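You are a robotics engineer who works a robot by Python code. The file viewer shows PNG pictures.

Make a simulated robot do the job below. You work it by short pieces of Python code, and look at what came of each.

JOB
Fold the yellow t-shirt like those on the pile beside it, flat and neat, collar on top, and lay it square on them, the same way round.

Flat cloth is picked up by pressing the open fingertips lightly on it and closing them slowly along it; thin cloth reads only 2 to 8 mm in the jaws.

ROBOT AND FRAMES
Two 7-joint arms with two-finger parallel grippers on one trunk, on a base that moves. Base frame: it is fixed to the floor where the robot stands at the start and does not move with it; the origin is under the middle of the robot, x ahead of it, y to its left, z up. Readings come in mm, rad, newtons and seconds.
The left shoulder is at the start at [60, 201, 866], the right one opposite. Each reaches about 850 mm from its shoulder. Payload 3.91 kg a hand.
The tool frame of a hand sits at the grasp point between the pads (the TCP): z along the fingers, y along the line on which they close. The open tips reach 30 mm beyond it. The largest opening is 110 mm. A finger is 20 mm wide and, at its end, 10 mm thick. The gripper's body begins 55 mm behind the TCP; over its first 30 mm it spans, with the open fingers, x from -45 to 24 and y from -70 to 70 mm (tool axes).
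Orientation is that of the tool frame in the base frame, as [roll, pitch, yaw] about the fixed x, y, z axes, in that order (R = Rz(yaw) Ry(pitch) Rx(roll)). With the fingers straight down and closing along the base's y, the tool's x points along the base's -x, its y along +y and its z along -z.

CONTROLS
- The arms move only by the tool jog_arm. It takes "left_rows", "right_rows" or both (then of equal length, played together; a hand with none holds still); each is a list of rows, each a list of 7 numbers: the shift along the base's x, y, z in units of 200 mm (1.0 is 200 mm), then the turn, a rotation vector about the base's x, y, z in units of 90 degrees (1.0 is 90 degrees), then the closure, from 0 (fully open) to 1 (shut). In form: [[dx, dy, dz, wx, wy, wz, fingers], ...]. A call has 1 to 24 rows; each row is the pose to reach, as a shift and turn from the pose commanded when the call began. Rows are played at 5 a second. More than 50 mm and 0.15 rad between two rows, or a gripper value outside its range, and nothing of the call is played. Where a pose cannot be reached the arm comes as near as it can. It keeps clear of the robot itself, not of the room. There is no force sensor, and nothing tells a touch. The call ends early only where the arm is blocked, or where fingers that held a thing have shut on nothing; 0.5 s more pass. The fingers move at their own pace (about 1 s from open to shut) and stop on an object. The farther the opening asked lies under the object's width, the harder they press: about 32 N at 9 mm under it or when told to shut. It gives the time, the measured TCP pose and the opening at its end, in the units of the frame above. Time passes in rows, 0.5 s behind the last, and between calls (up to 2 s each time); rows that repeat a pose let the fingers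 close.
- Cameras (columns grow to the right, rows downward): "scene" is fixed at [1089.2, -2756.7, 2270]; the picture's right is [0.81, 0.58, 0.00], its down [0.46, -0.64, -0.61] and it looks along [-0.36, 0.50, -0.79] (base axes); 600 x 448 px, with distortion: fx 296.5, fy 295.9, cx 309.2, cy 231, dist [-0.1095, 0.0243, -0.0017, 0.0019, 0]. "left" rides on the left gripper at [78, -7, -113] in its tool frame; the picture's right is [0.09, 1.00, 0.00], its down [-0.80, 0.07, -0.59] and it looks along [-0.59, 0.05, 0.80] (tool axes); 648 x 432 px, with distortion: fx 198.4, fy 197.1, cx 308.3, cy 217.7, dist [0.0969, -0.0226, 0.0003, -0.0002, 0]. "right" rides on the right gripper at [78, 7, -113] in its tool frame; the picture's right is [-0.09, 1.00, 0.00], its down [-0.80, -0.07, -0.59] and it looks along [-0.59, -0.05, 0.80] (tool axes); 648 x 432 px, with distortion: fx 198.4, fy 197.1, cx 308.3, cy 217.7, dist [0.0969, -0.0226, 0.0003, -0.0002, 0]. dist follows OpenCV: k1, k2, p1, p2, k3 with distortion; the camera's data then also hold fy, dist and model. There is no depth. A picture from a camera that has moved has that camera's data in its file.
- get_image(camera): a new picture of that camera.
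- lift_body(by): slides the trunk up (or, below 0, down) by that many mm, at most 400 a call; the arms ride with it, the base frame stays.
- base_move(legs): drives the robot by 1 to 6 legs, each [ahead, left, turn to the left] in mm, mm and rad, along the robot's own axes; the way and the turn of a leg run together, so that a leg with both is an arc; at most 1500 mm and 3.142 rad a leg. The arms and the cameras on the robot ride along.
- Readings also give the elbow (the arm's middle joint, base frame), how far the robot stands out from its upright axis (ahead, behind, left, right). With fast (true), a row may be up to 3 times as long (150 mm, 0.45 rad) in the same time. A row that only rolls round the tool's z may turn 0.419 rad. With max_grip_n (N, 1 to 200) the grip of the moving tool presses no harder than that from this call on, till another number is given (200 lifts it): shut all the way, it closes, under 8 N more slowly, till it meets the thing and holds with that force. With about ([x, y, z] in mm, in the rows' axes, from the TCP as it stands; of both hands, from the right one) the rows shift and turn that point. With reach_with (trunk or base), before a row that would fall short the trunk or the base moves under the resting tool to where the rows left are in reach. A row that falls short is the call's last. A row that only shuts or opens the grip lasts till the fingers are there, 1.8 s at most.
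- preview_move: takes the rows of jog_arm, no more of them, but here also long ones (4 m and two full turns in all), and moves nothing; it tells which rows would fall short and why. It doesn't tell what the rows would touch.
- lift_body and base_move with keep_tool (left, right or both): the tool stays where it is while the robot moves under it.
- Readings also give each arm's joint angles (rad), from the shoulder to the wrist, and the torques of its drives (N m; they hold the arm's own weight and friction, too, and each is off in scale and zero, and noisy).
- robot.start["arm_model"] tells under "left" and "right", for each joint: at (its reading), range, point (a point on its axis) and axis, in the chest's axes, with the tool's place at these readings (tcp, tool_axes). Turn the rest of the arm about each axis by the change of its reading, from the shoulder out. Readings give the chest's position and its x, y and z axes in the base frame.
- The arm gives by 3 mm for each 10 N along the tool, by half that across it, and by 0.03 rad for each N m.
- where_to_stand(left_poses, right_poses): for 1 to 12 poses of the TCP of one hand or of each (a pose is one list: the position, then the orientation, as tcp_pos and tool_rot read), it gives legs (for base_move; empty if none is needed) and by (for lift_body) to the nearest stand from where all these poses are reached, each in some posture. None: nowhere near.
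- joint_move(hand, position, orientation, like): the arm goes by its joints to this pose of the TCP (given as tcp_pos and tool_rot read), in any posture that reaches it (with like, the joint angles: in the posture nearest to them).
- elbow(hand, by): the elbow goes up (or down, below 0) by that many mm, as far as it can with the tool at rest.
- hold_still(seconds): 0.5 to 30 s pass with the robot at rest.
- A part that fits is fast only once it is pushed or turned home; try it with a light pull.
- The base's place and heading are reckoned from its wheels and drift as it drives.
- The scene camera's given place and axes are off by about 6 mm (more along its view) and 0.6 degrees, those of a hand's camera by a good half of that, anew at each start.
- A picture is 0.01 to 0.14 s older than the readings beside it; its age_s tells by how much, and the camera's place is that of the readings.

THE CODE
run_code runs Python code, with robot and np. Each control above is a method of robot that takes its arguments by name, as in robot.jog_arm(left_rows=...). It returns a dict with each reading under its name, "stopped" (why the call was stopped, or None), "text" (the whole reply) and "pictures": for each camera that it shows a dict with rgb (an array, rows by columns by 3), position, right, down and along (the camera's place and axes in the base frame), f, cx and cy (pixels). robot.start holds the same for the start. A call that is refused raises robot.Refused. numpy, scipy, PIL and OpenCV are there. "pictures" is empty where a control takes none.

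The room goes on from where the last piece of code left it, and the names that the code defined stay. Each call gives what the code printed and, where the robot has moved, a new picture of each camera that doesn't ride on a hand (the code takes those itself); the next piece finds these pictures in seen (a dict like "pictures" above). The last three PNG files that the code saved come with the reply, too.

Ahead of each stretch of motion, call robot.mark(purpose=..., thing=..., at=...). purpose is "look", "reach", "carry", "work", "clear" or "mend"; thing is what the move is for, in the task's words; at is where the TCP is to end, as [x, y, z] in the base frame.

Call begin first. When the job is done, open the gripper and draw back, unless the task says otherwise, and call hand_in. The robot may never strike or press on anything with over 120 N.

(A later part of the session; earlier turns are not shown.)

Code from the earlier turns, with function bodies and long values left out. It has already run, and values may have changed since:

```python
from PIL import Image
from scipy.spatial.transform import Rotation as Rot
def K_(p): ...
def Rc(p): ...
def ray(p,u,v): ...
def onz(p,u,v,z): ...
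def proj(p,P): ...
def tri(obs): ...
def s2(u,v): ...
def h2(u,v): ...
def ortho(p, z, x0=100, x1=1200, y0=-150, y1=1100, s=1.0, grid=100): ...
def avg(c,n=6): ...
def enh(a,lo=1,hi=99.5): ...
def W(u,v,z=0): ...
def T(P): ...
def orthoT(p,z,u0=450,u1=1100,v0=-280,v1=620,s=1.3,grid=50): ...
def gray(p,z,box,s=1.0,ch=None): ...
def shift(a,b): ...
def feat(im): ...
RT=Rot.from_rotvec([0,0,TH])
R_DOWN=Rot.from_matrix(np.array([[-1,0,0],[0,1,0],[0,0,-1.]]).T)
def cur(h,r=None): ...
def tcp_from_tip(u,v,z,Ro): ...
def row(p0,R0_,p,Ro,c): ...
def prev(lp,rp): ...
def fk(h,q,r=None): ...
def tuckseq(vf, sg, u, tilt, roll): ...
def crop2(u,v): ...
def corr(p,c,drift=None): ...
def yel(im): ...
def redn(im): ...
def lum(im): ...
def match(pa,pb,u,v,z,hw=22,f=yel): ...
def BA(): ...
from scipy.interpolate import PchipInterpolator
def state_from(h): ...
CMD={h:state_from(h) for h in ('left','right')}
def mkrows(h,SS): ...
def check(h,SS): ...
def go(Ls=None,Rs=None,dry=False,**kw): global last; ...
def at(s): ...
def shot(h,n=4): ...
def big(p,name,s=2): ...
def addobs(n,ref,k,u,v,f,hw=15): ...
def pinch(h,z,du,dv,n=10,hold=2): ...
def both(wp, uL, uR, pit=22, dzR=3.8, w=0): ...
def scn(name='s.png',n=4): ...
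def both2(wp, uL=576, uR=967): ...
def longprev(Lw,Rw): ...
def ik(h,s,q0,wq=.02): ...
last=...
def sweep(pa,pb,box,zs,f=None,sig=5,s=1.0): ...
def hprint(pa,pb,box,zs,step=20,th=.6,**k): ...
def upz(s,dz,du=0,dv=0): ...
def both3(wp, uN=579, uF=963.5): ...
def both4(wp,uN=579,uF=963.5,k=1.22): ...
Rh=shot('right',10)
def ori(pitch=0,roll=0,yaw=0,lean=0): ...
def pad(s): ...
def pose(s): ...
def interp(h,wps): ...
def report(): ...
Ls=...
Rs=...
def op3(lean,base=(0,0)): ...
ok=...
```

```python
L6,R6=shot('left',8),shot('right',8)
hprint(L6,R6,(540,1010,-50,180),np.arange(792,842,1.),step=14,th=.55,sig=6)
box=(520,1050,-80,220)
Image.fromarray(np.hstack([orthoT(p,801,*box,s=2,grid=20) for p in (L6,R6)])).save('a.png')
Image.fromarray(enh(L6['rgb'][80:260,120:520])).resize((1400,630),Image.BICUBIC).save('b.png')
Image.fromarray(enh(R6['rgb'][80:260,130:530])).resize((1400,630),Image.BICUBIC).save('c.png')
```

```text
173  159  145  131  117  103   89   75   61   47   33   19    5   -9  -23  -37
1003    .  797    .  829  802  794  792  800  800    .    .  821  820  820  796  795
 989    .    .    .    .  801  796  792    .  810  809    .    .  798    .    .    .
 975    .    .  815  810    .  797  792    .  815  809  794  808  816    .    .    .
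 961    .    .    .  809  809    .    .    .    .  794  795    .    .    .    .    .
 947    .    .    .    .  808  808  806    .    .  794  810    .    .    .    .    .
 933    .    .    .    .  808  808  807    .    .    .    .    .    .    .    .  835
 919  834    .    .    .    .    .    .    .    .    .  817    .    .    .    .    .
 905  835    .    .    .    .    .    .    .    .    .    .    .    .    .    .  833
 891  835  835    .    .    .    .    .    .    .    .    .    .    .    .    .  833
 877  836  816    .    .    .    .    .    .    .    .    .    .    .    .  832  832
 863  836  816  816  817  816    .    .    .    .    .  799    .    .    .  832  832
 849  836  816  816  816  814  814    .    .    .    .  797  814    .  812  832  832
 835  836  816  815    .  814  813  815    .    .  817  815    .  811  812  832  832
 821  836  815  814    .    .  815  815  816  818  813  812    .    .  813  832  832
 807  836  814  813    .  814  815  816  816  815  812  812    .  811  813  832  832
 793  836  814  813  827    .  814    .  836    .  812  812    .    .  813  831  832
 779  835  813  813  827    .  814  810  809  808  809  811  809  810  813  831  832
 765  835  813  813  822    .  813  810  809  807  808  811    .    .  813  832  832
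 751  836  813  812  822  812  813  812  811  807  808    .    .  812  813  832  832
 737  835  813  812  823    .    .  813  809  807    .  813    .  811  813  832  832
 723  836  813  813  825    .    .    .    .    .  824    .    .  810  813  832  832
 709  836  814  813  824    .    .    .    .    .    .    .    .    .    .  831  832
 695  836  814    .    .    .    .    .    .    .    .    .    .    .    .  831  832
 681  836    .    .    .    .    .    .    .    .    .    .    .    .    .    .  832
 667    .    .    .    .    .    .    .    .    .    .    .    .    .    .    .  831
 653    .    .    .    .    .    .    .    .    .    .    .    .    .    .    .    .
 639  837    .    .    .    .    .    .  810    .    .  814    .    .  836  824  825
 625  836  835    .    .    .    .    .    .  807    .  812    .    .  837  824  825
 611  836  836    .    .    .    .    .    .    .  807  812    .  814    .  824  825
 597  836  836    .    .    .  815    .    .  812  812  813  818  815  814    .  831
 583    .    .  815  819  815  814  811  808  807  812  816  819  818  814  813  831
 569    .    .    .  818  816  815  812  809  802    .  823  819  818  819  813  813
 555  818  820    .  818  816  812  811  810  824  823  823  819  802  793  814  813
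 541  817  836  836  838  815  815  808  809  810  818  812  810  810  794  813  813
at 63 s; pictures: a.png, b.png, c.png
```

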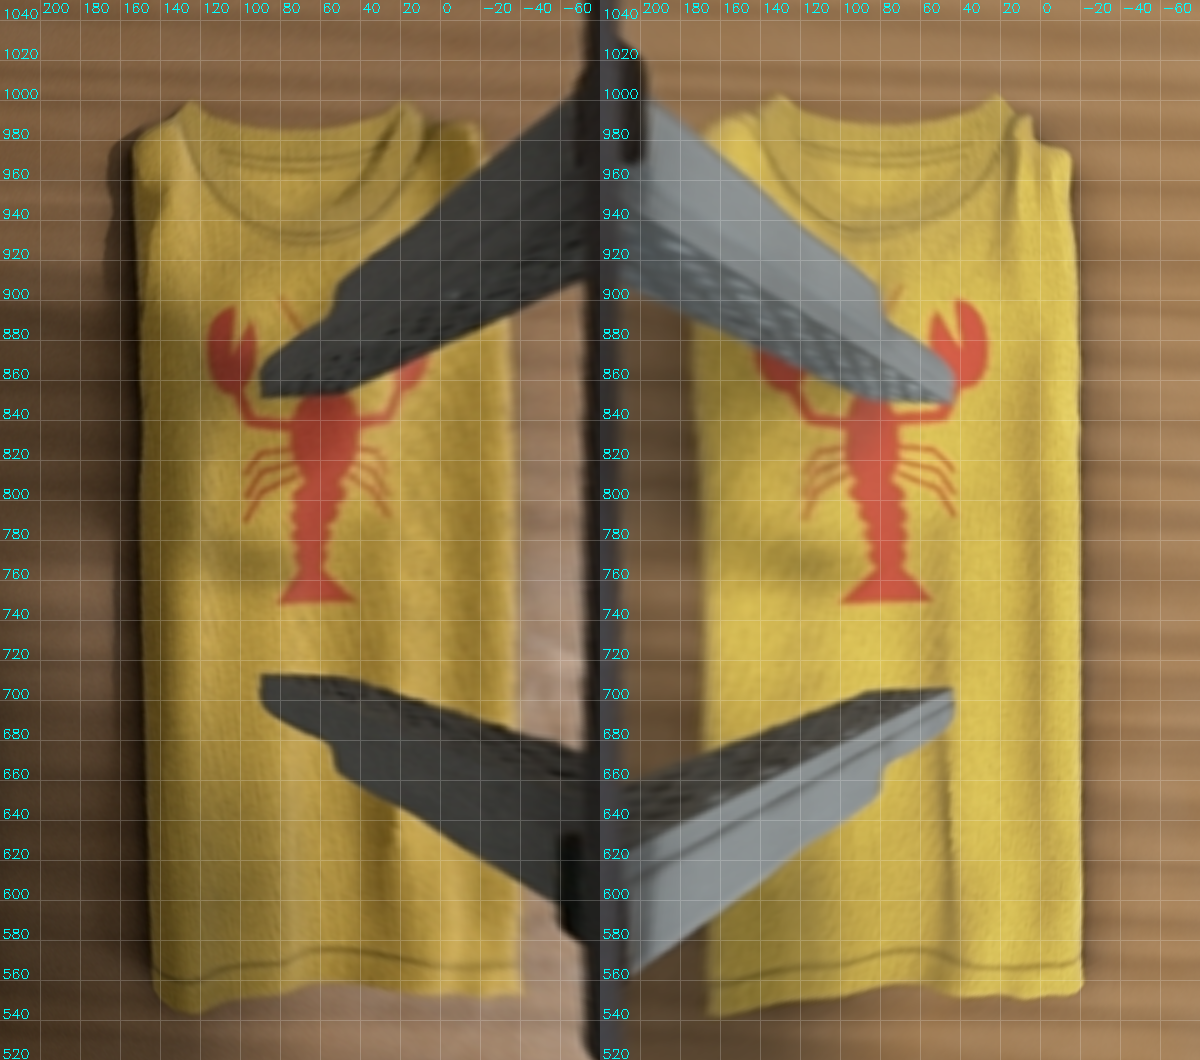

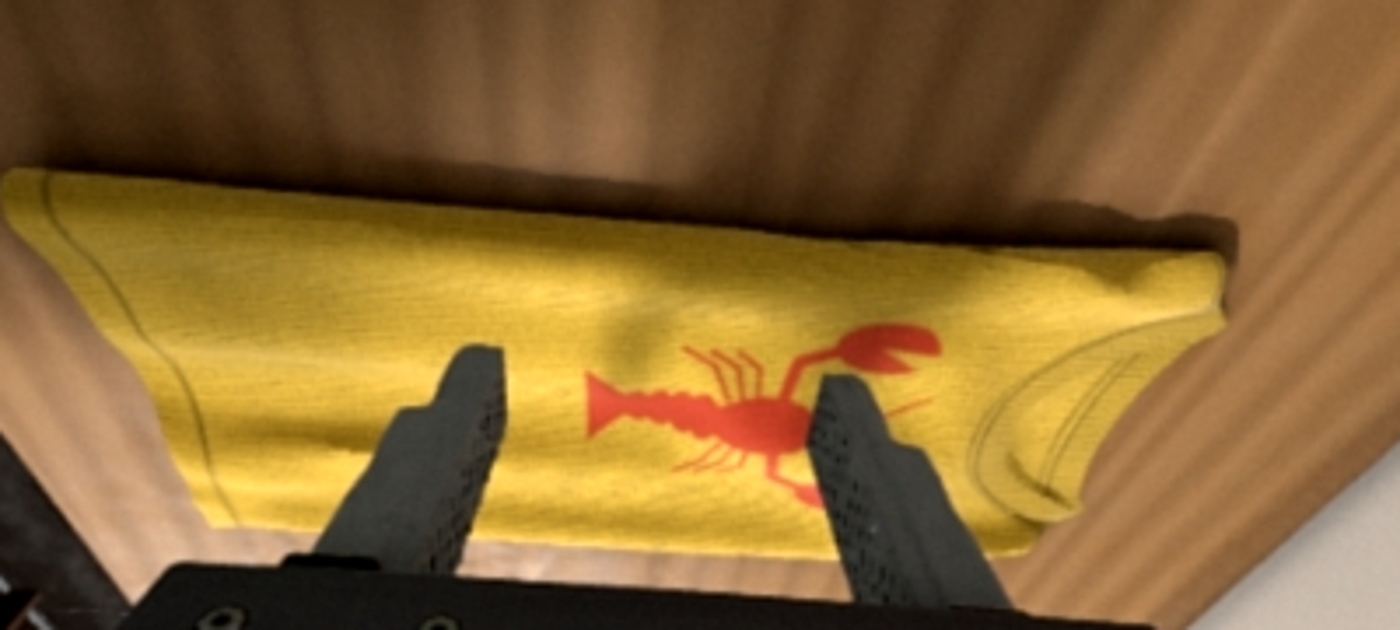

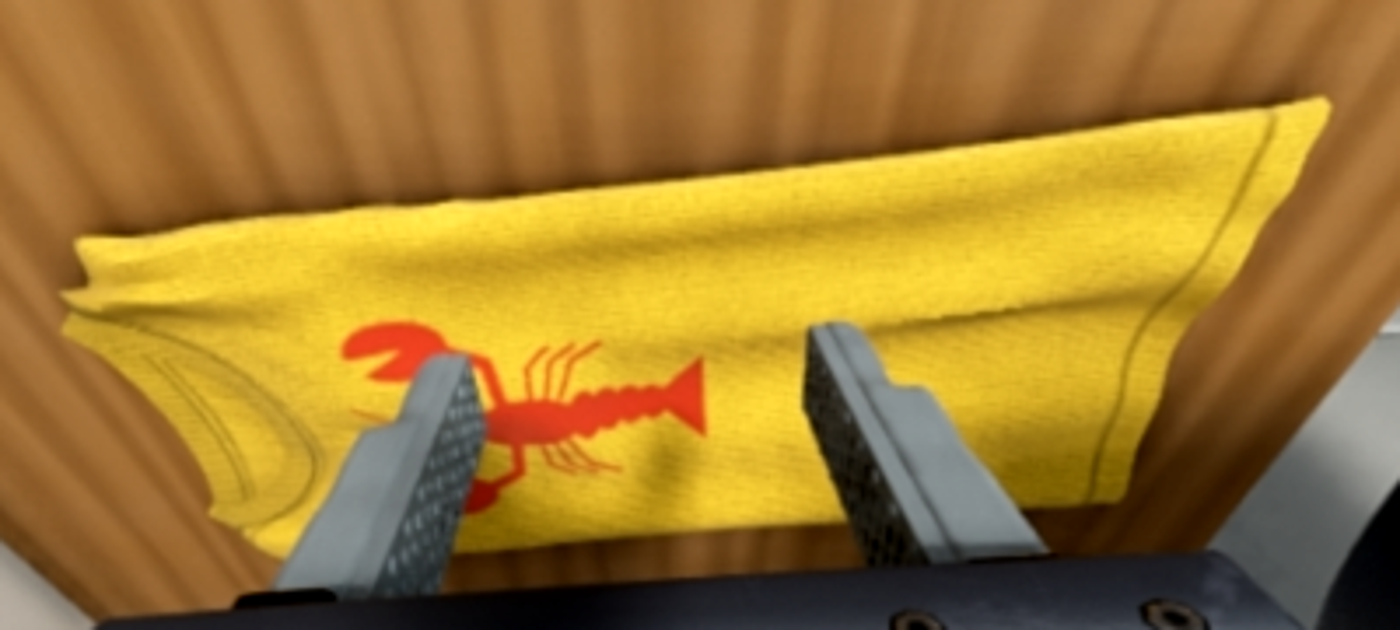

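```python
Lg=[776,128.5,802.3,8,0,-90,70]; Rg=[777.5,2,801.3,8,0,90,70]
Ls=interp('left',[(5,upz(Lg,42,0,6)),(8,upz(Lg,10)),(11,Lg)]); Rs=interp('right',[(5,upz(Rg,42,0,-6)),(8,upz(Rg,10)),(11,Rg)])
robot.mark(purpose="reach",thing="yellow t-shirt, middle of both folded edges",at=at(Lg))
if go(Ls,Rs):
    big(avg('left',2),'a.png');big(avg('right',2),'b.png')
```

```text
{'left': (np.float64(22.5), 0.0), 'right': (np.float64(22.3), 0.0)} every row is in reach
left tip [775.9 128.4 805. ] err [-0.1 -0.1  2.7] 0.2 deg; open 69.1 elbow [ 605.  378. 1185.] q [ 0.14  1.07  0.6   1.48 -0.93  0.98 -0.71]
right tip [776.2   1.4 805.3] err [-1.3 -0.6  4. ] 0.1 deg; open 69.1 elbow [ 591. -240. 1184.] q [ 0.23  1.04  0.63  1.51 -0.95  0.98 -0.78]
t 66.2 stopped None chest z 1047.1
at 66 s; pictures: scene, a.png, b.png
```

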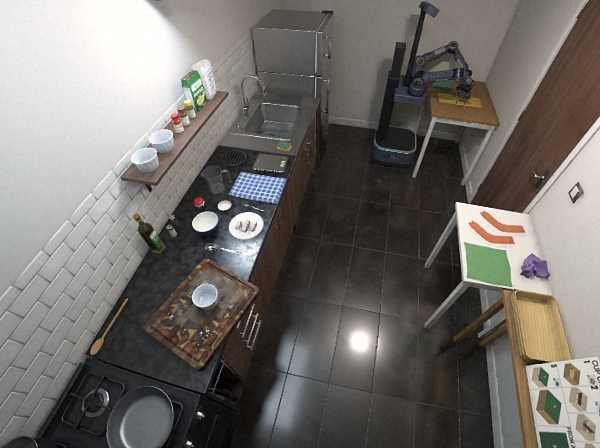

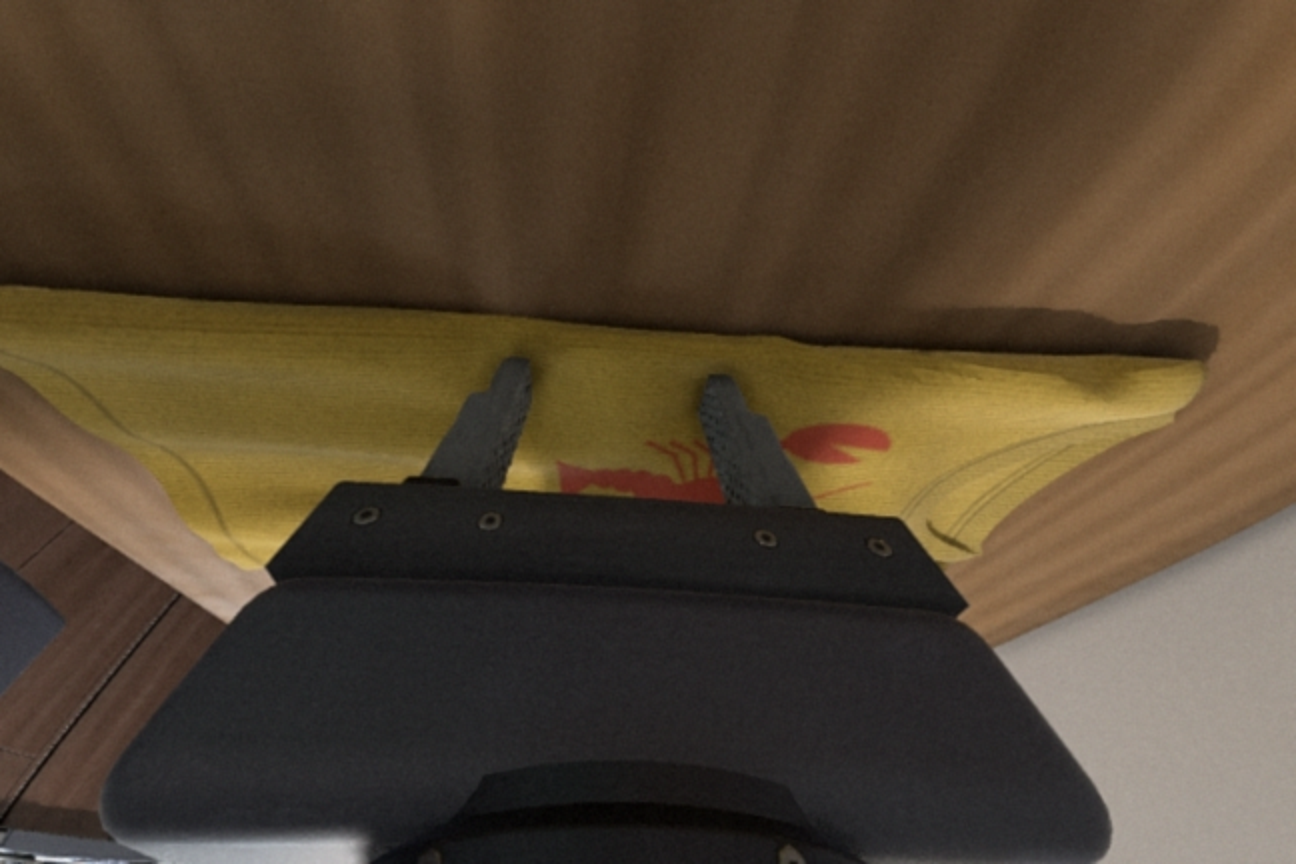

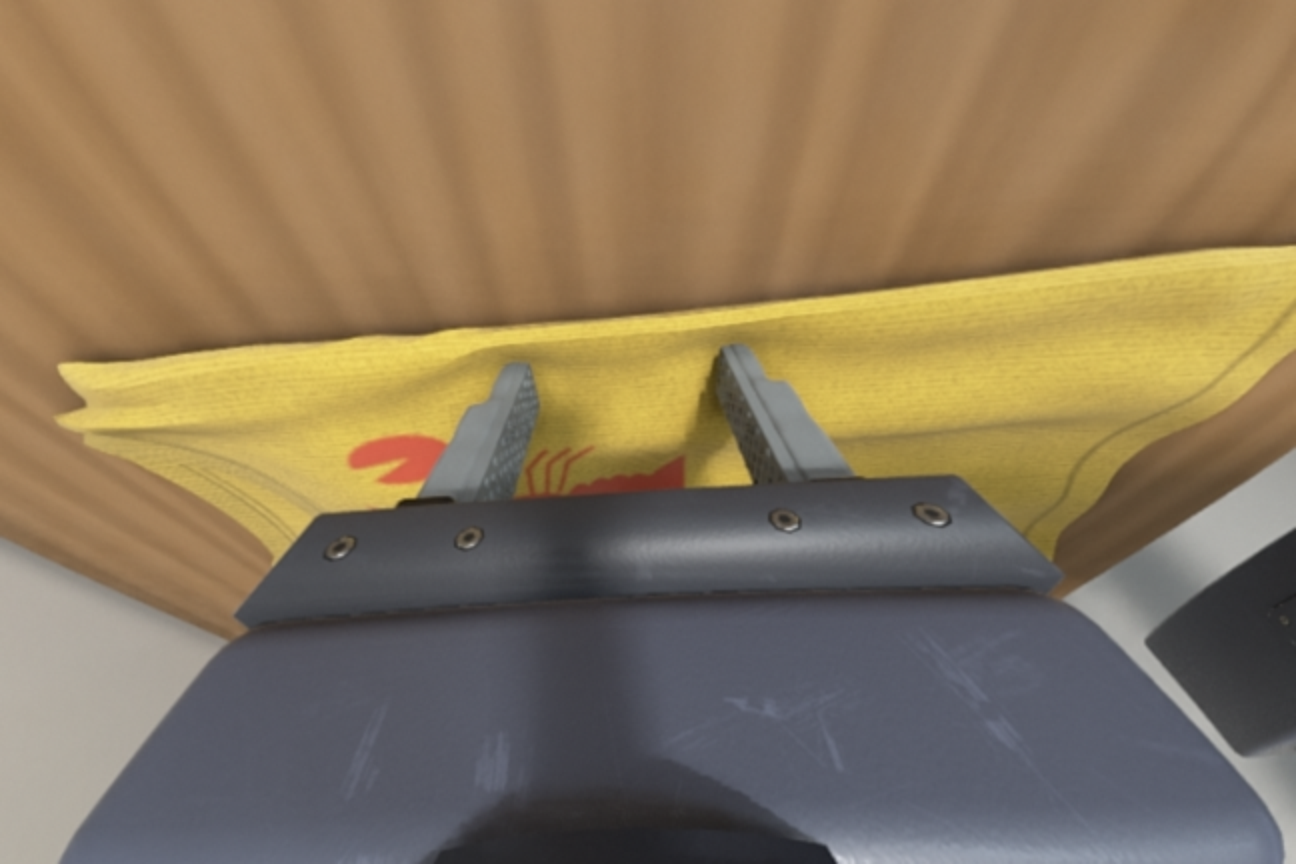

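```python
robot.mark(purpose="work",thing="yellow t-shirt: pinch across the middle",at=at([806,128.5,801.5,8,0,-90,0]))
if go(pinch('left',801.3,30,0,n=11),pinch('right',800.3,30,0,n=11)):
    big(avg('left',2),'a.png');big(avg('right',2),'b.png');scn();
```

```text
{'left': (np.float64(2.9), 0.0), 'right': (np.float64(2.9), 0.0)} every row is in reach
left tip [805.  128.4 805.1] err [-1.  -0.1  3.8] 0.3 deg; open 8.4 elbow [ 614.  370. 1170.] q [ 0.12  1.13  0.6   1.34 -0.91  1.04 -0.8 ]
right tip [805.    2.5 805.3] err [-2.5  0.5  5. ] 0.3 deg; open 7.0 elbow [ 602. -230. 1170.] q [ 0.21  1.1   0.63  1.37 -0.93  1.04 -0.85]
t 68.9 stopped None chest z 1047.1
at 69 s; pictures: scene, a.png, b.png, s.png
```

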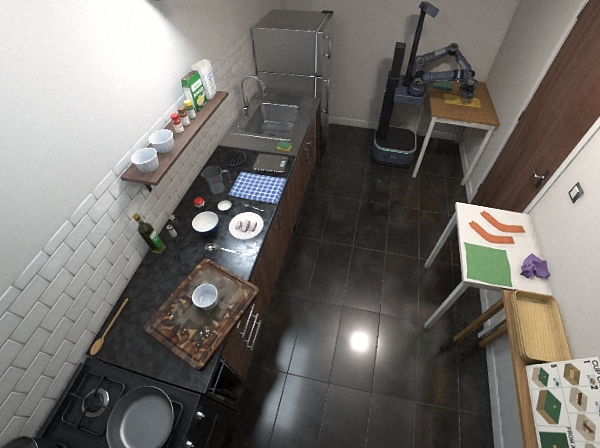

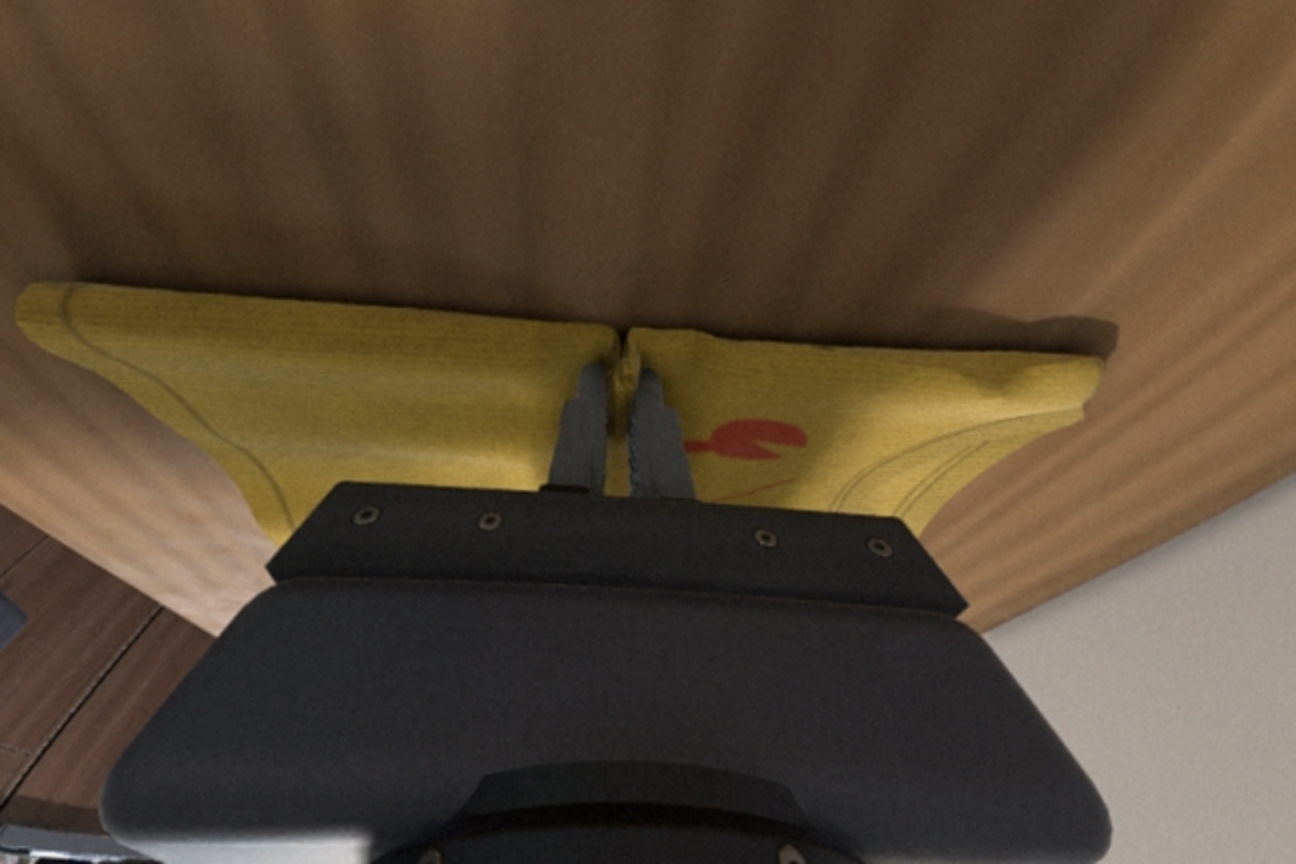

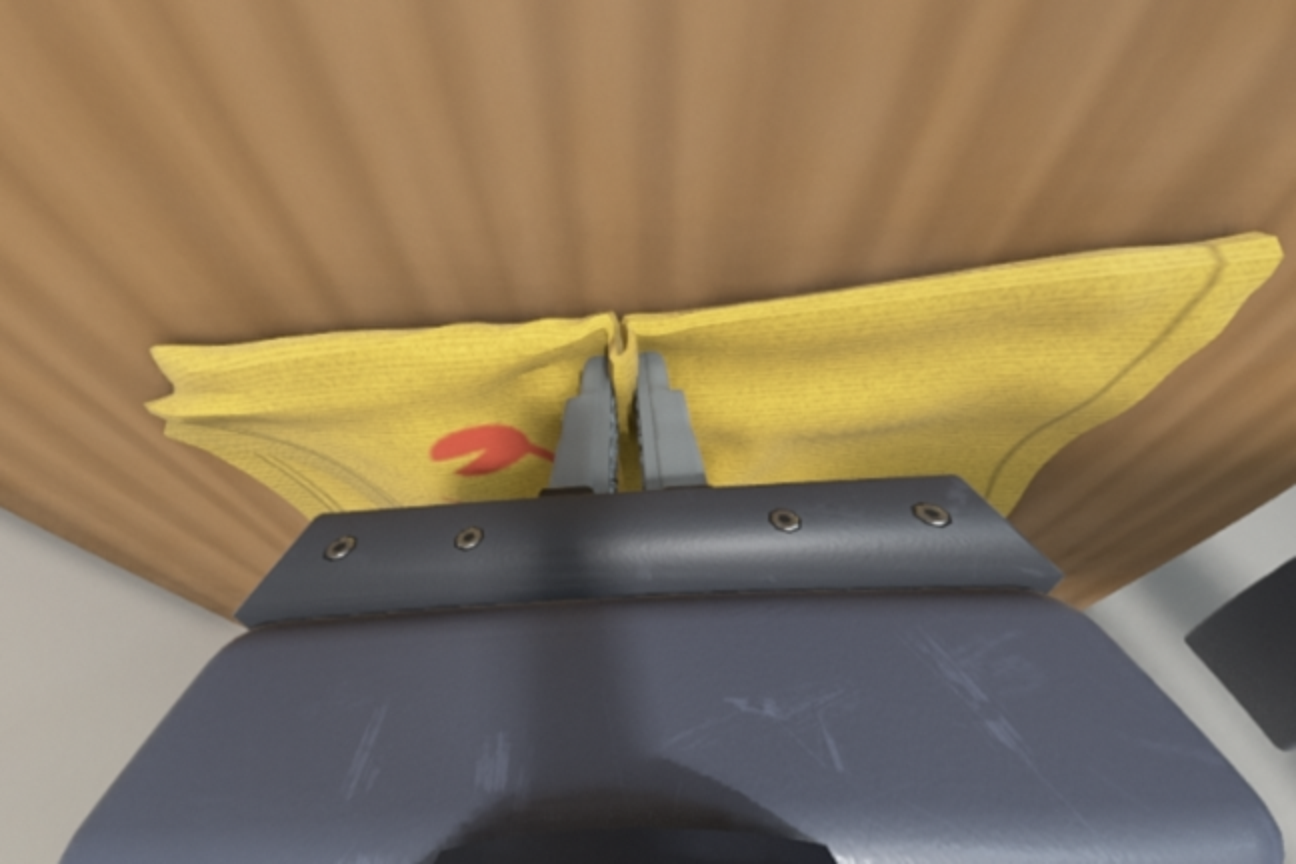

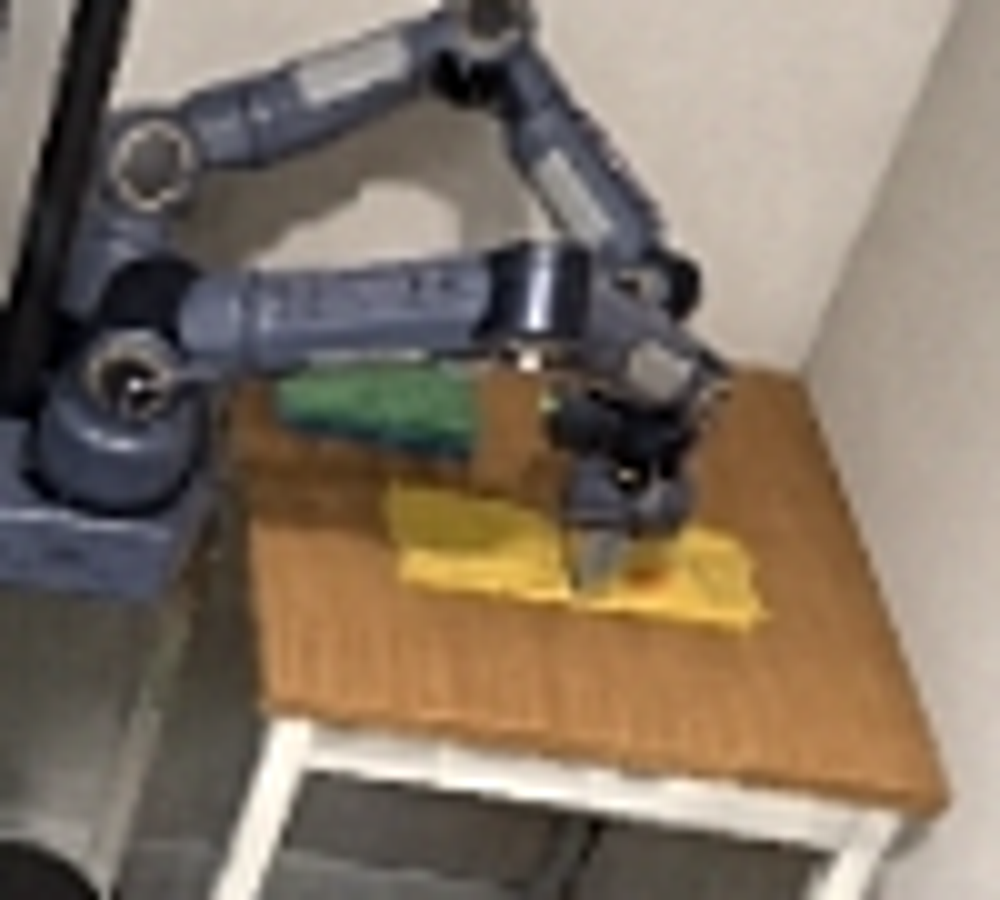

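```python
def simarm(h,q,SS):
    q=np.array(q,float); out=[]
    for s in SS:
        p,Ro=pose(s)
        for it in range(3):
            P,A=fk(h,q); J=np.zeros((6,7))
            for i in range(7):
                d=np.zeros(7);d[i]=1e-4;P2,A2=fk(h,q+d); J[:3,i]=(P2[-1]-P[-1])/1e-4/1000; J[3:,i]=Rot.from_matrix(A2@A.T).as_rotvec()/1e-4
            e=np.r_[(p-P[-1])/1000,(Ro*Rot.from_matrix(A).inv()).as_rotvec()]
            q=q+np.linalg.pinv(J)@e
        P,A=fk(h,q); out.append((T(P[3]),T(P[5]),q.copy()))
    return out
# check against the last descent
o=simarm('left',[0.19,0.84,0.72,1.46,-0.78,1.2,-0.84],np.linspace(pad([777,165,925,8,0,-90,70]),CMD['left'],10)); print('check',o[-1][0].round(),T(last['left_elbow']).round())
HS=64.0; VC=65.3
def pair(wp):
    # wp: (row, u, v centre, z, lean, turn, opening)
    out=[]
    for h,sg in (('left',1),('right',-1)):
        w=[]
        for n,u,v,z,le,tu,op in wp:
            a=np.deg2rad(tu); du,dz=((0,0) if sg>0 else (1.6,-1.3))
            w.append((n,[u-sg*HS*np.sin(a)+du,v+sg*HS*np.cos(a)+(0 if sg>0 else .5),z+dz,8,0,-90*sg+tu,op,le]))
        out.append(interp(h,w))
    return out
lift=[(3,813,VC,832,0,0,0),(7,846,VC,900,2,0,0),(12,890,VC,985,7,0,0),(16,885,VC+15,1052,8,0,0)]
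rest=[(22,820,220,1062,6,.6,0),(28,748,345,1052,5,1.2,0),(35,640,343,955,16,1.2,0),(42,536,340,862,25,1.2,0)]
Ls,Rs=pair(lift+rest)
for h,S_ in (('left',Ls),('right',Rs)):
    o=simarm(h,last[h+'_joint angles'],S_)
    for i in range(3,len(o),4): print(h,S_[i][:3].round(),'elbow',o[i][0].round(),'wrist',o[i][1].round(),o[i][2].round(2))
    print(h,o[-1][0].round(),o[-1][1].round(),o[-1][2].round(2))
```

```text
check [ 615.  369. 1168.] [ 614.  370. 1170.]
left [819. 129. 847.] elbow [ 608.  368. 1185.] wrist [ 818.  162. 1079.] [ 0.11  1.08  0.64  1.27 -0.87  1.13 -0.84]
left [856. 129. 917.] elbow [ 604.  354. 1201.] wrist [ 844.  162. 1149.] [ 0.05  1.05  0.68  1.08 -0.83  1.28 -0.92]
left [890. 129. 985.] elbow [ 601.  334. 1213.] wrist [ 862.  162. 1216.] [-0.03  1.03  0.69  0.87 -0.84  1.4  -1.  ]
left [ 885.  144. 1052.] elbow [ 587.  334. 1236.] wrist [ 853.  177. 1282.] [-0.06  0.96  0.71  0.79 -0.82  1.53 -1.04]
left [ 846.  231. 1061.] elbow [ 542.  405. 1263.] wrist [ 818.  264. 1292.] [ 0.17  0.76  0.76  1.04 -0.74  1.49 -1.1 ]
left [ 796.  336. 1061.] elbow [ 475.  461. 1285.] wrist [ 773.  369. 1292.] [ 0.47  0.58  0.81  1.24 -0.64  1.46 -1.27]
left [ 747.  409. 1052.] elbow [ 417.  480. 1303.] wrist [ 726.  442. 1284.] [ 0.74  0.43  0.85  1.38 -0.54  1.4  -1.45]
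left [ 686.  408. 1004.] elbow [ 350.  456. 1337.] wrist [ 644.  441. 1233.] [ 1.01  0.22  0.89  1.77 -0.4   1.05 -1.57]
left [622. 407. 940.] elbow [ 314.  409. 1362.] wrist [ 551.  439. 1162.] [ 1.28  0.03  0.87  2.16 -0.14  0.61 -1.93]
left [549. 404. 875.] elbow [ 312.  406. 1363.] wrist [ 455.  437. 1088.] [ 1.43  0.01  0.7   2.48  0.54  0.25 -2.88]
left [ 312.  418. 1359.] [ 436.  437. 1073.] [ 1.51  0.05  0.7   2.53  0.86  0.2  -3.28]
right [820.   2. 845.] elbow [ 599. -225. 1182.] wrist [ 819.  -31. 1078.] [ 0.18  1.07  0.67  1.29 -0.88  1.14 -0.89]
right [858.   2. 916.] elbow [ 596. -210. 1199.] wrist [ 846.  -31. 1148.] [ 0.12  1.03  0.7   1.1  -0.85  1.29 -0.97]
right [892.   2. 984.] elbow [ 595. -190. 1211.] wrist [ 863.  -31. 1215.] [ 0.04  1.01  0.72  0.9  -0.85  1.41 -1.05]
right [ 887.   17. 1051.] elbow [ 587. -169. 1232.] wrist [ 854.  -16. 1281.] [-0.06  0.97  0.74  0.77 -0.84  1.54 -1.06]
right [ 848.  103. 1060.] elbow [ 585. -127. 1241.] wrist [ 821.   71. 1291.] [-0.21  0.99  0.74  0.81 -0.83  1.55 -0.88]
right [ 800.  208. 1059.] elbow [ 581.  -61. 1239.] wrist [ 778.  176. 1291.] [-0.42  1.08  0.73  0.75 -0.83  1.57 -0.71]
right [ 751.  282. 1051.] elbow [ 570.  -14. 1235.] wrist [ 731.  249. 1283.] [-0.56  1.14  0.72  0.73 -0.84  1.56 -0.58]
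right [ 690.  281. 1003.] elbow [ 559.  -49. 1264.] wrist [ 650.  248. 1232.] [-0.51  1.01  0.71  1.22 -0.89  1.28 -0.31]
right [626. 279. 939.] elbow [ 538.  -40. 1283.] wrist [ 557.  246. 1161.] [-0.59  0.96  0.61  1.59 -1.07  1.03  0.05]
right [553. 277. 874.] elbow [ 508.   11. 1288.] wrist [ 460.  244. 1087.] [-0.8   1.    0.48  1.84 -1.31  0.89  0.52]
right [ 500.   25. 1286.] [ 441.  244. 1072.] [-0.85  1.03  0.46  1.87 -1.36  0.88  0.62]
at 69 s; pictures: none, as the robot has not moved
```

```python
lift=[(3,813,VC,832,0,0,0),(7,846,VC,900,3,0,0),(12,888,VC,985,12,0,0),(16,890,VC+10,1052,20,0,0)]
for bu,bv,l0,l1 in ((-140,60,26,36),(-140,30,28,36),(-110,50,22,32)):
    rest=[(22,820-bu*.5,220-bv*.5,1058,l0-2,.6,0),(28,748-bu,345-bv,1052,l0,1.2,0),(35,640-bu,343-bv,955,(l0+l1)/2,1.2,0),(42,536-bu,340-bv,858,l1,1.2,0),(45,500-bu,340-bv,880,l1,1.2,0)]
    Ls,Rs=pair(lift+rest); print(bu,bv)
    for h,S_ in (('left',Ls),('right',Rs)):
        o=simarm(h,last[h+'_joint angles'],S_); d=np.array([bu,bv,0])
        for i in (15,27,34,41,44): print('  ',h,(S_[i][:3]+d).round(),'elbow',(o[i][0]+d).round(),'wrist',(o[i][1]+d).round(),o[i][2].round(2))
```

```text
-140 60
   left [ 750.  199. 1052.] elbow [ 422.  421. 1260.] wrist [ 670.  232. 1271.] [-0.    0.84  0.71  1.07 -0.9   1.24 -0.93]
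   left [ 747.  409. 1052.] elbow [ 345.  530. 1271.] wrist [ 644.  442. 1261.] [ 0.51  0.63  0.81  1.25 -0.77  1.06 -1.3 ]
   left [639. 407. 955.] elbow [ 266.  538. 1308.] wrist [ 518.  440. 1154.] [ 0.78  0.4   0.77  1.91 -0.86  0.5  -1.13]
   left [535. 404. 858.] elbow [ 247.  581. 1278.] wrist [ 397.  437. 1046.] [ 1.09  0.5   0.83  2.37 -2.37  0.34  0.17]
   left [499. 404. 880.] elbow [ 205.  554. 1311.] wrist [ 361.  437. 1068.] [ 1.26  0.33  0.96  2.48 -2.41  0.25  0.25]
   right [ 752.   72. 1051.] elbow [ 420. -144. 1256.] wrist [ 672.   39. 1269.] [ 0.03  0.84  0.75  1.07 -0.91  1.25 -0.95]
   right [ 751.  282. 1051.] elbow [ 446.   15. 1226.] wrist [ 650.  249. 1260.] [-0.44  1.14  0.65  0.72 -1.07  1.28 -0.75]
   right [643. 280. 954.] elbow [ 421.  -24. 1270.] wrist [ 524.  247. 1154.] [-0.41  0.95  0.53  1.48 -1.29  0.92 -0.14]
   right [539. 277. 857.] elbow [ 407.   28. 1271.] wrist [ 403.  244. 1045.] [-0.59  1.01  0.37  1.89 -1.74  0.84  0.6 ]
   right [503. 277. 879.] elbow [ 388.   26. 1290.] wrist [ 367.  244. 1067.] [-0.64  0.94  0.42  1.97 -1.68  0.89  0.63]
-140 30
   left [ 750.  169. 1052.] elbow [ 422.  391. 1260.] wrist [ 670.  202. 1271.] [-0.    0.84  0.71  1.07 -0.9   1.24 -0.93]
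   left [ 747.  409. 1052.] elbow [ 333.  512. 1270.] wrist [ 637.  442. 1257.] [ 0.59  0.61  0.84  1.25 -0.75  1.02 -1.37]
   left [639. 407. 955.] elbow [ 254.  518. 1305.] wrist [ 515.  440. 1152.] [ 0.9   0.4   0.82  1.89 -0.79  0.48 -1.27]
   left [535. 404. 858.] elbow [ 290.  439. 1339.] wrist [ 397.  437. 1046.] [ 0.14  0.36 -0.37  2.33 -0.97 -0.31 -1.12]
   left [499. 404. 880.] elbow [ 238.  441. 1354.] wrist [ 361.  437. 1068.] [ 0.19  0.2  -0.35  2.43 -1.11 -0.26 -1.04]
   right [ 752.   42. 1051.] elbow [ 420. -174. 1256.] wrist [ 672.    9. 1269.] [ 0.03  0.84  0.75  1.07 -0.91  1.25 -0.95]
   right [ 751.  282. 1051.] elbow [ 443.   12. 1217.] wrist [ 642.  249. 1256.] [-0.51  1.19  0.64  0.63 -1.1   1.28 -0.73]
   right [643. 280. 954.] elbow [ 422.  -28. 1262.] wrist [ 520.  247. 1151.] [-0.48  1.01  0.52  1.41 -1.3   0.95 -0.12]
   right [539. 277. 857.] elbow [ 404.   21. 1264.] wrist [ 403.  244. 1045.] [-0.65  1.06  0.37  1.8  -1.68  0.85  0.56]
   right [503. 277. 879.] elbow [ 387.   19. 1283.] wrist [ 367.  244. 1067.] [-0.7   0.99  0.41  1.87 -1.63  0.91  0.6 ]
-110 50
   left [ 780.  189. 1052.] elbow [ 452.  411. 1260.] wrist [ 700.  222. 1271.] [-0.    0.84  0.71  1.07 -0.9   1.24 -0.93]
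   left [ 747.  409. 1052.] elbow [ 358.  524. 1280.] wrist [ 659.  442. 1267.] [ 0.56  0.58  0.83  1.29 -0.72  1.12 -1.32]
   left [639. 407. 955.] elbow [ 275.  526. 1316.] wrist [ 532.  440. 1162.] [ 0.87  0.35  0.83  1.95 -0.73  0.56 -1.24]
   left [535. 404. 858.] elbow [ 319.  419. 1353.] wrist [ 411.  437. 1055.] [-0.21  0.36 -0.71  2.41 -1.09 -0.33 -0.92]
   left [499. 404. 880.] elbow [ 255.  438. 1365.] wrist [ 375.  437. 1077.] [-0.22  0.16 -0.72  2.51 -1.22 -0.21 -0.87]
   right [ 782.   62. 1051.] elbow [ 450. -154. 1256.] wrist [ 702.   29. 1269.] [ 0.03  0.84  0.75  1.07 -0.91  1.25 -0.95]
   right [ 751.  282. 1051.] elbow [ 472.    6. 1232.] wrist [ 664.  249. 1267.] [-0.46  1.12  0.67  0.75 -1.03  1.33 -0.71]
   right [643. 280. 954.] elbow [ 448.  -31. 1272.] wrist [ 538.  247. 1161.] [-0.43  0.94  0.56  1.5  -1.22  0.97 -0.14]
   right [539. 277. 857.] elbow [ 430.   24. 1276.] wrist [ 416.  244. 1054.] [-0.62  1.    0.4   1.9  -1.63  0.84  0.57]
   right [503. 277. 879.] elbow [ 412.   22. 1294.] wrist [ 380.  244. 1076.] [-0.67  0.94  0.45  1.96 -1.56  0.89  0.6 ]
at 69 s; pictures: none, as the robot has not moved
```

```python
import itertools
lift=[(3,813,VC,832,0,0,0),(7,846,VC,900,3,0,0),(12,888,VC,985,10,0,0),(16,890,VC+10,1052,16,0,0)]
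Ls0,Rs0=pair(lift); qL=simarm('left',last['left_joint angles'],Ls0)[-1][2]; qR=simarm('right',last['right_joint angles'],Rs0)[-1][2]
for (bu,bv),(l0,l1) in itertools.product(((-100,0),(-140,30),(-160,60),(-190,70)),((22,15),(24,22),(28,26))):
    rest=[(22,820-bu*.5,220-bv*.5,1058,l0-2,.6,0),(28,748-bu,345-bv,1052,l0,1.2,0),(35,640-bu,343-bv,955,(l0+l1)/2,1.2,0),(42,536-bu,340-bv,858,l1,1.2,0),(45,503-bu,340-bv,878,l1,1.2,0)]
    Ls,Rs=pair(lift+rest)
    oL=simarm('left',qL,Ls[16:]);oR=simarm('right',qR,Rs[16:]); QL=np.array([x[2] for x in oL]);QR=np.array([x[2] for x in oR])
    print((bu,bv),(l0,l1),'L j6 min',QL[:,5].min().round(2),'step',np.abs(np.diff(QL,axis=0)).max().round(2),'j2 min',QL[:,1].min().round(2),'j7',QL[:,6].min().round(2),'elbow v',round(max(x[0][1] for x in oL)+bv),'R j4 min',QR[:,3].min().round(2))
```

```text
(-100, 0) (22, 15) L j6 min 0.47 step 0.09 j2 min 0.23 j7 -1.61 elbow v 497 R j4 min 0.55
(-100, 0) (24, 22) L j6 min 0.28 step 0.15 j2 min 0.21 j7 -1.7 elbow v 493 R j4 min 0.62
(-100, 0) (28, 26) L j6 min 0.17 step 0.21 j2 min 0.23 j7 -1.69 elbow v 493 R j4 min 0.74
(-140, 30) (22, 15) L j6 min 0.52 step 0.1 j2 min 0.32 j7 -1.39 elbow v 530 R j4 min 0.38
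(-140, 30) (24, 22) L j6 min 0.32 step 0.11 j2 min 0.28 j7 -1.38 elbow v 524 R j4 min 0.48
(-140, 30) (28, 26) L j6 min 0.19 step 0.12 j2 min 0.26 j7 -1.37 elbow v 522 R j4 min 0.63
(-160, 60) (22, 15) L j6 min 0.54 step 0.11 j2 min 0.38 j7 -1.34 elbow v 554 R j4 min 0.37
(-160, 60) (24, 22) L j6 min 0.34 step 0.11 j2 min 0.32 j7 -1.33 elbow v 548 R j4 min 0.48
(-160, 60) (28, 26) L j6 min 0.21 step 0.11 j2 min 0.29 j7 -1.31 elbow v 545 R j4 min 0.63
(-190, 70) (22, 15) L j6 min 0.6 step 0.12 j2 min 0.45 j7 -1.36 elbow v 563 R j4 min -10.81
(-190, 70) (24, 22) L j6 min 0.4 step 0.12 j2 min 0.4 j7 -1.35 elbow v 558 R j4 min -1.73
(-190, 70) (28, 26) L j6 min 0.27 step 0.12 j2 min 0.36 j7 -1.32 elbow v 555 R j4 min 0.4
at 69 s; pictures: none, as the robot has not moved
```

```python
lift=[(3,813,VC,832,0,0,0),(8,846,VC,900,4,0,0),(14,886,VC,985,13,0,0),(19,880,VC+12,1052,20,0,0)]
Ls,Rs=pair(lift)
robot.mark(purpose="work",thing="yellow t-shirt: fold it in half",at=at(Ls[-1]))
if go(Ls,Rs):
    L7,R7=shot('left'),shot('right'); big(L7,'a.png');big(R7,'b.png');scn();
```

```text
{'left': (np.float64(17.9), 0.032), 'right': (np.float64(17.9), 0.032)} every row is in reach
left tip [ 880.6  141.4 1051.7] err [ 0.6  0.1 -0.3] 0.3 deg; open 8.4 elbow [ 552.  366. 1268.] q [ 0.    0.8   0.7   1.13 -0.88  1.23 -0.92]
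right tip [ 880.4   13.4 1052.1] err [-1.2 -0.4  1.4] 0.2 deg; open 7.0 elbow [ 550. -209. 1263.] q [ 0.04  0.8   0.75  1.13 -0.9   1.24 -0.93]
t 73.3 stopped None chest z 1045.6
at 74 s; pictures: scene, a.png, b.png, s.png
```

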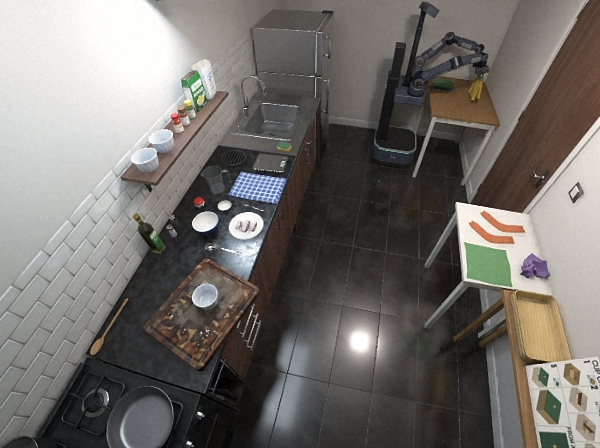

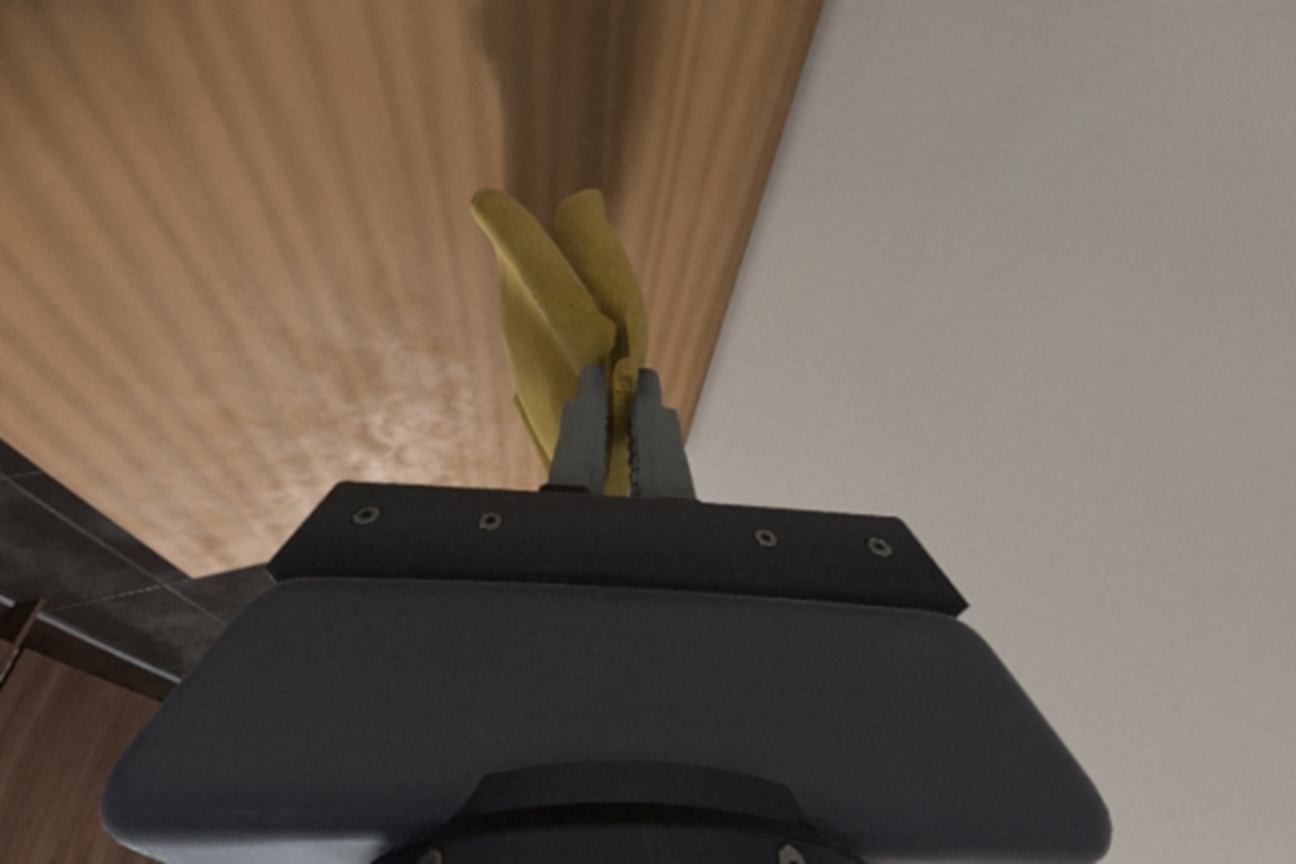

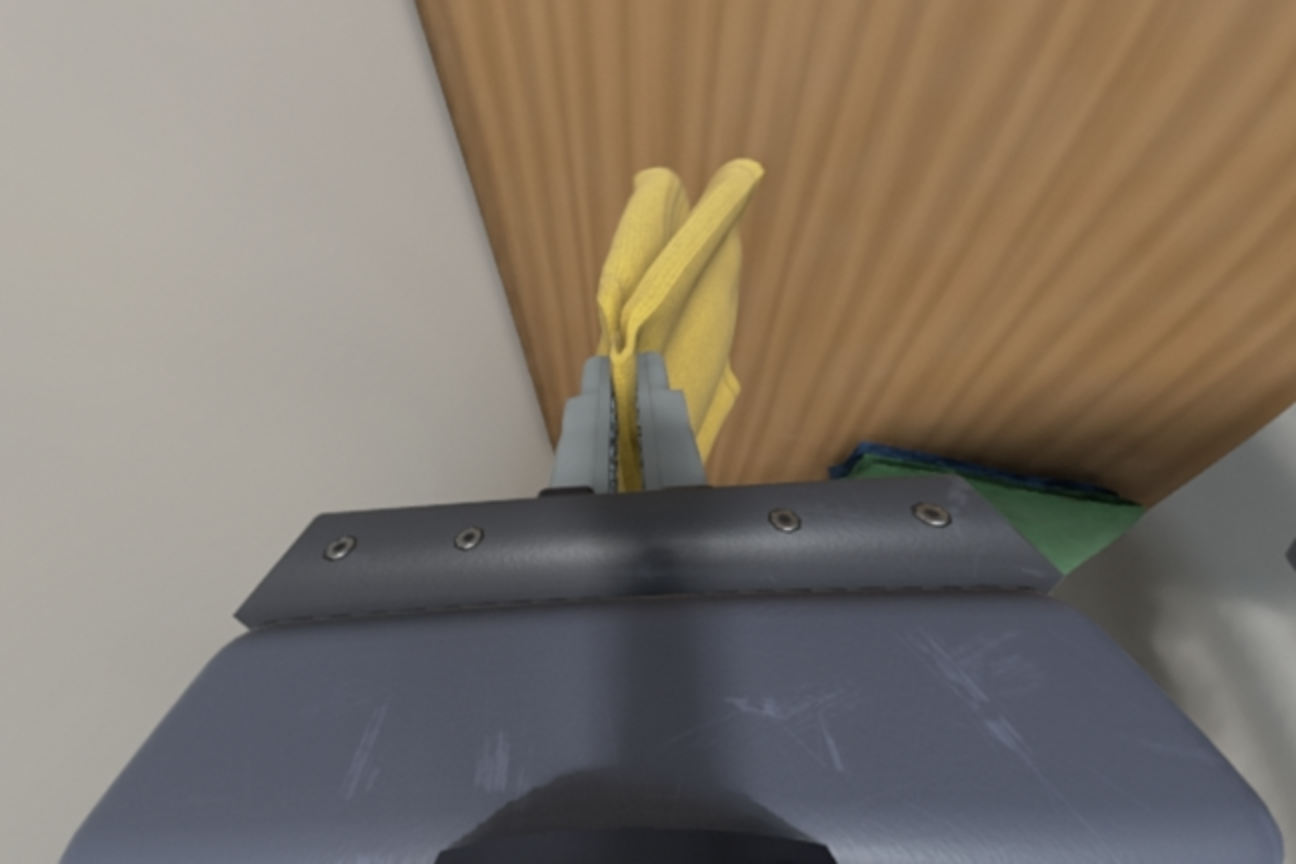

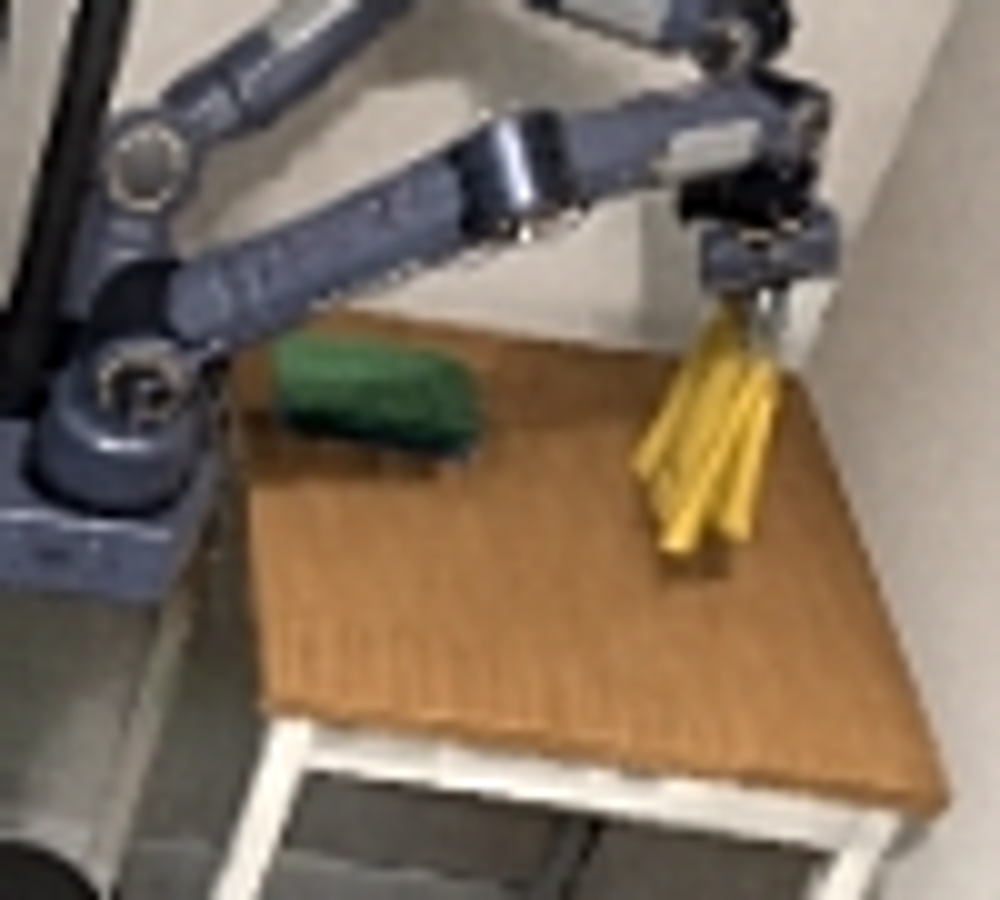

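```python
def onsphere(p,u,v,c,r):
    o,d=ray(p,u,v); b=d@(c-o); t=b+np.sqrt(b*b-((c-o)@(c-o)-r*r)); return T(o+t*d).round()
cR=W(880,-10,1052);cL=W(880,166,1052)
print('R hem',onsphere(R7,*h2(748,165),cR,182),'R shoulder',onsphere(R7,*h2(655,172),cR,172))
print('L hem',onsphere(L7,*h2(485,195),cL,182),'L shoulder',onsphere(L7,*h2(585,193),cL,172))
Image.fromarray(np.hstack([enh(L7['rgb'][80:255,215:345]),enh(R7['rgb'][70:245,275:405])])).resize((1300,875),Image.BICUBIC).save('a.png')
```

```text
R hem [860. -10. 871.] R shoulder [914. -11. 883.]
L hem [852. 159. 872.] L shoulder [913. 164. 883.]
at 74 s; pictures: a.png
```

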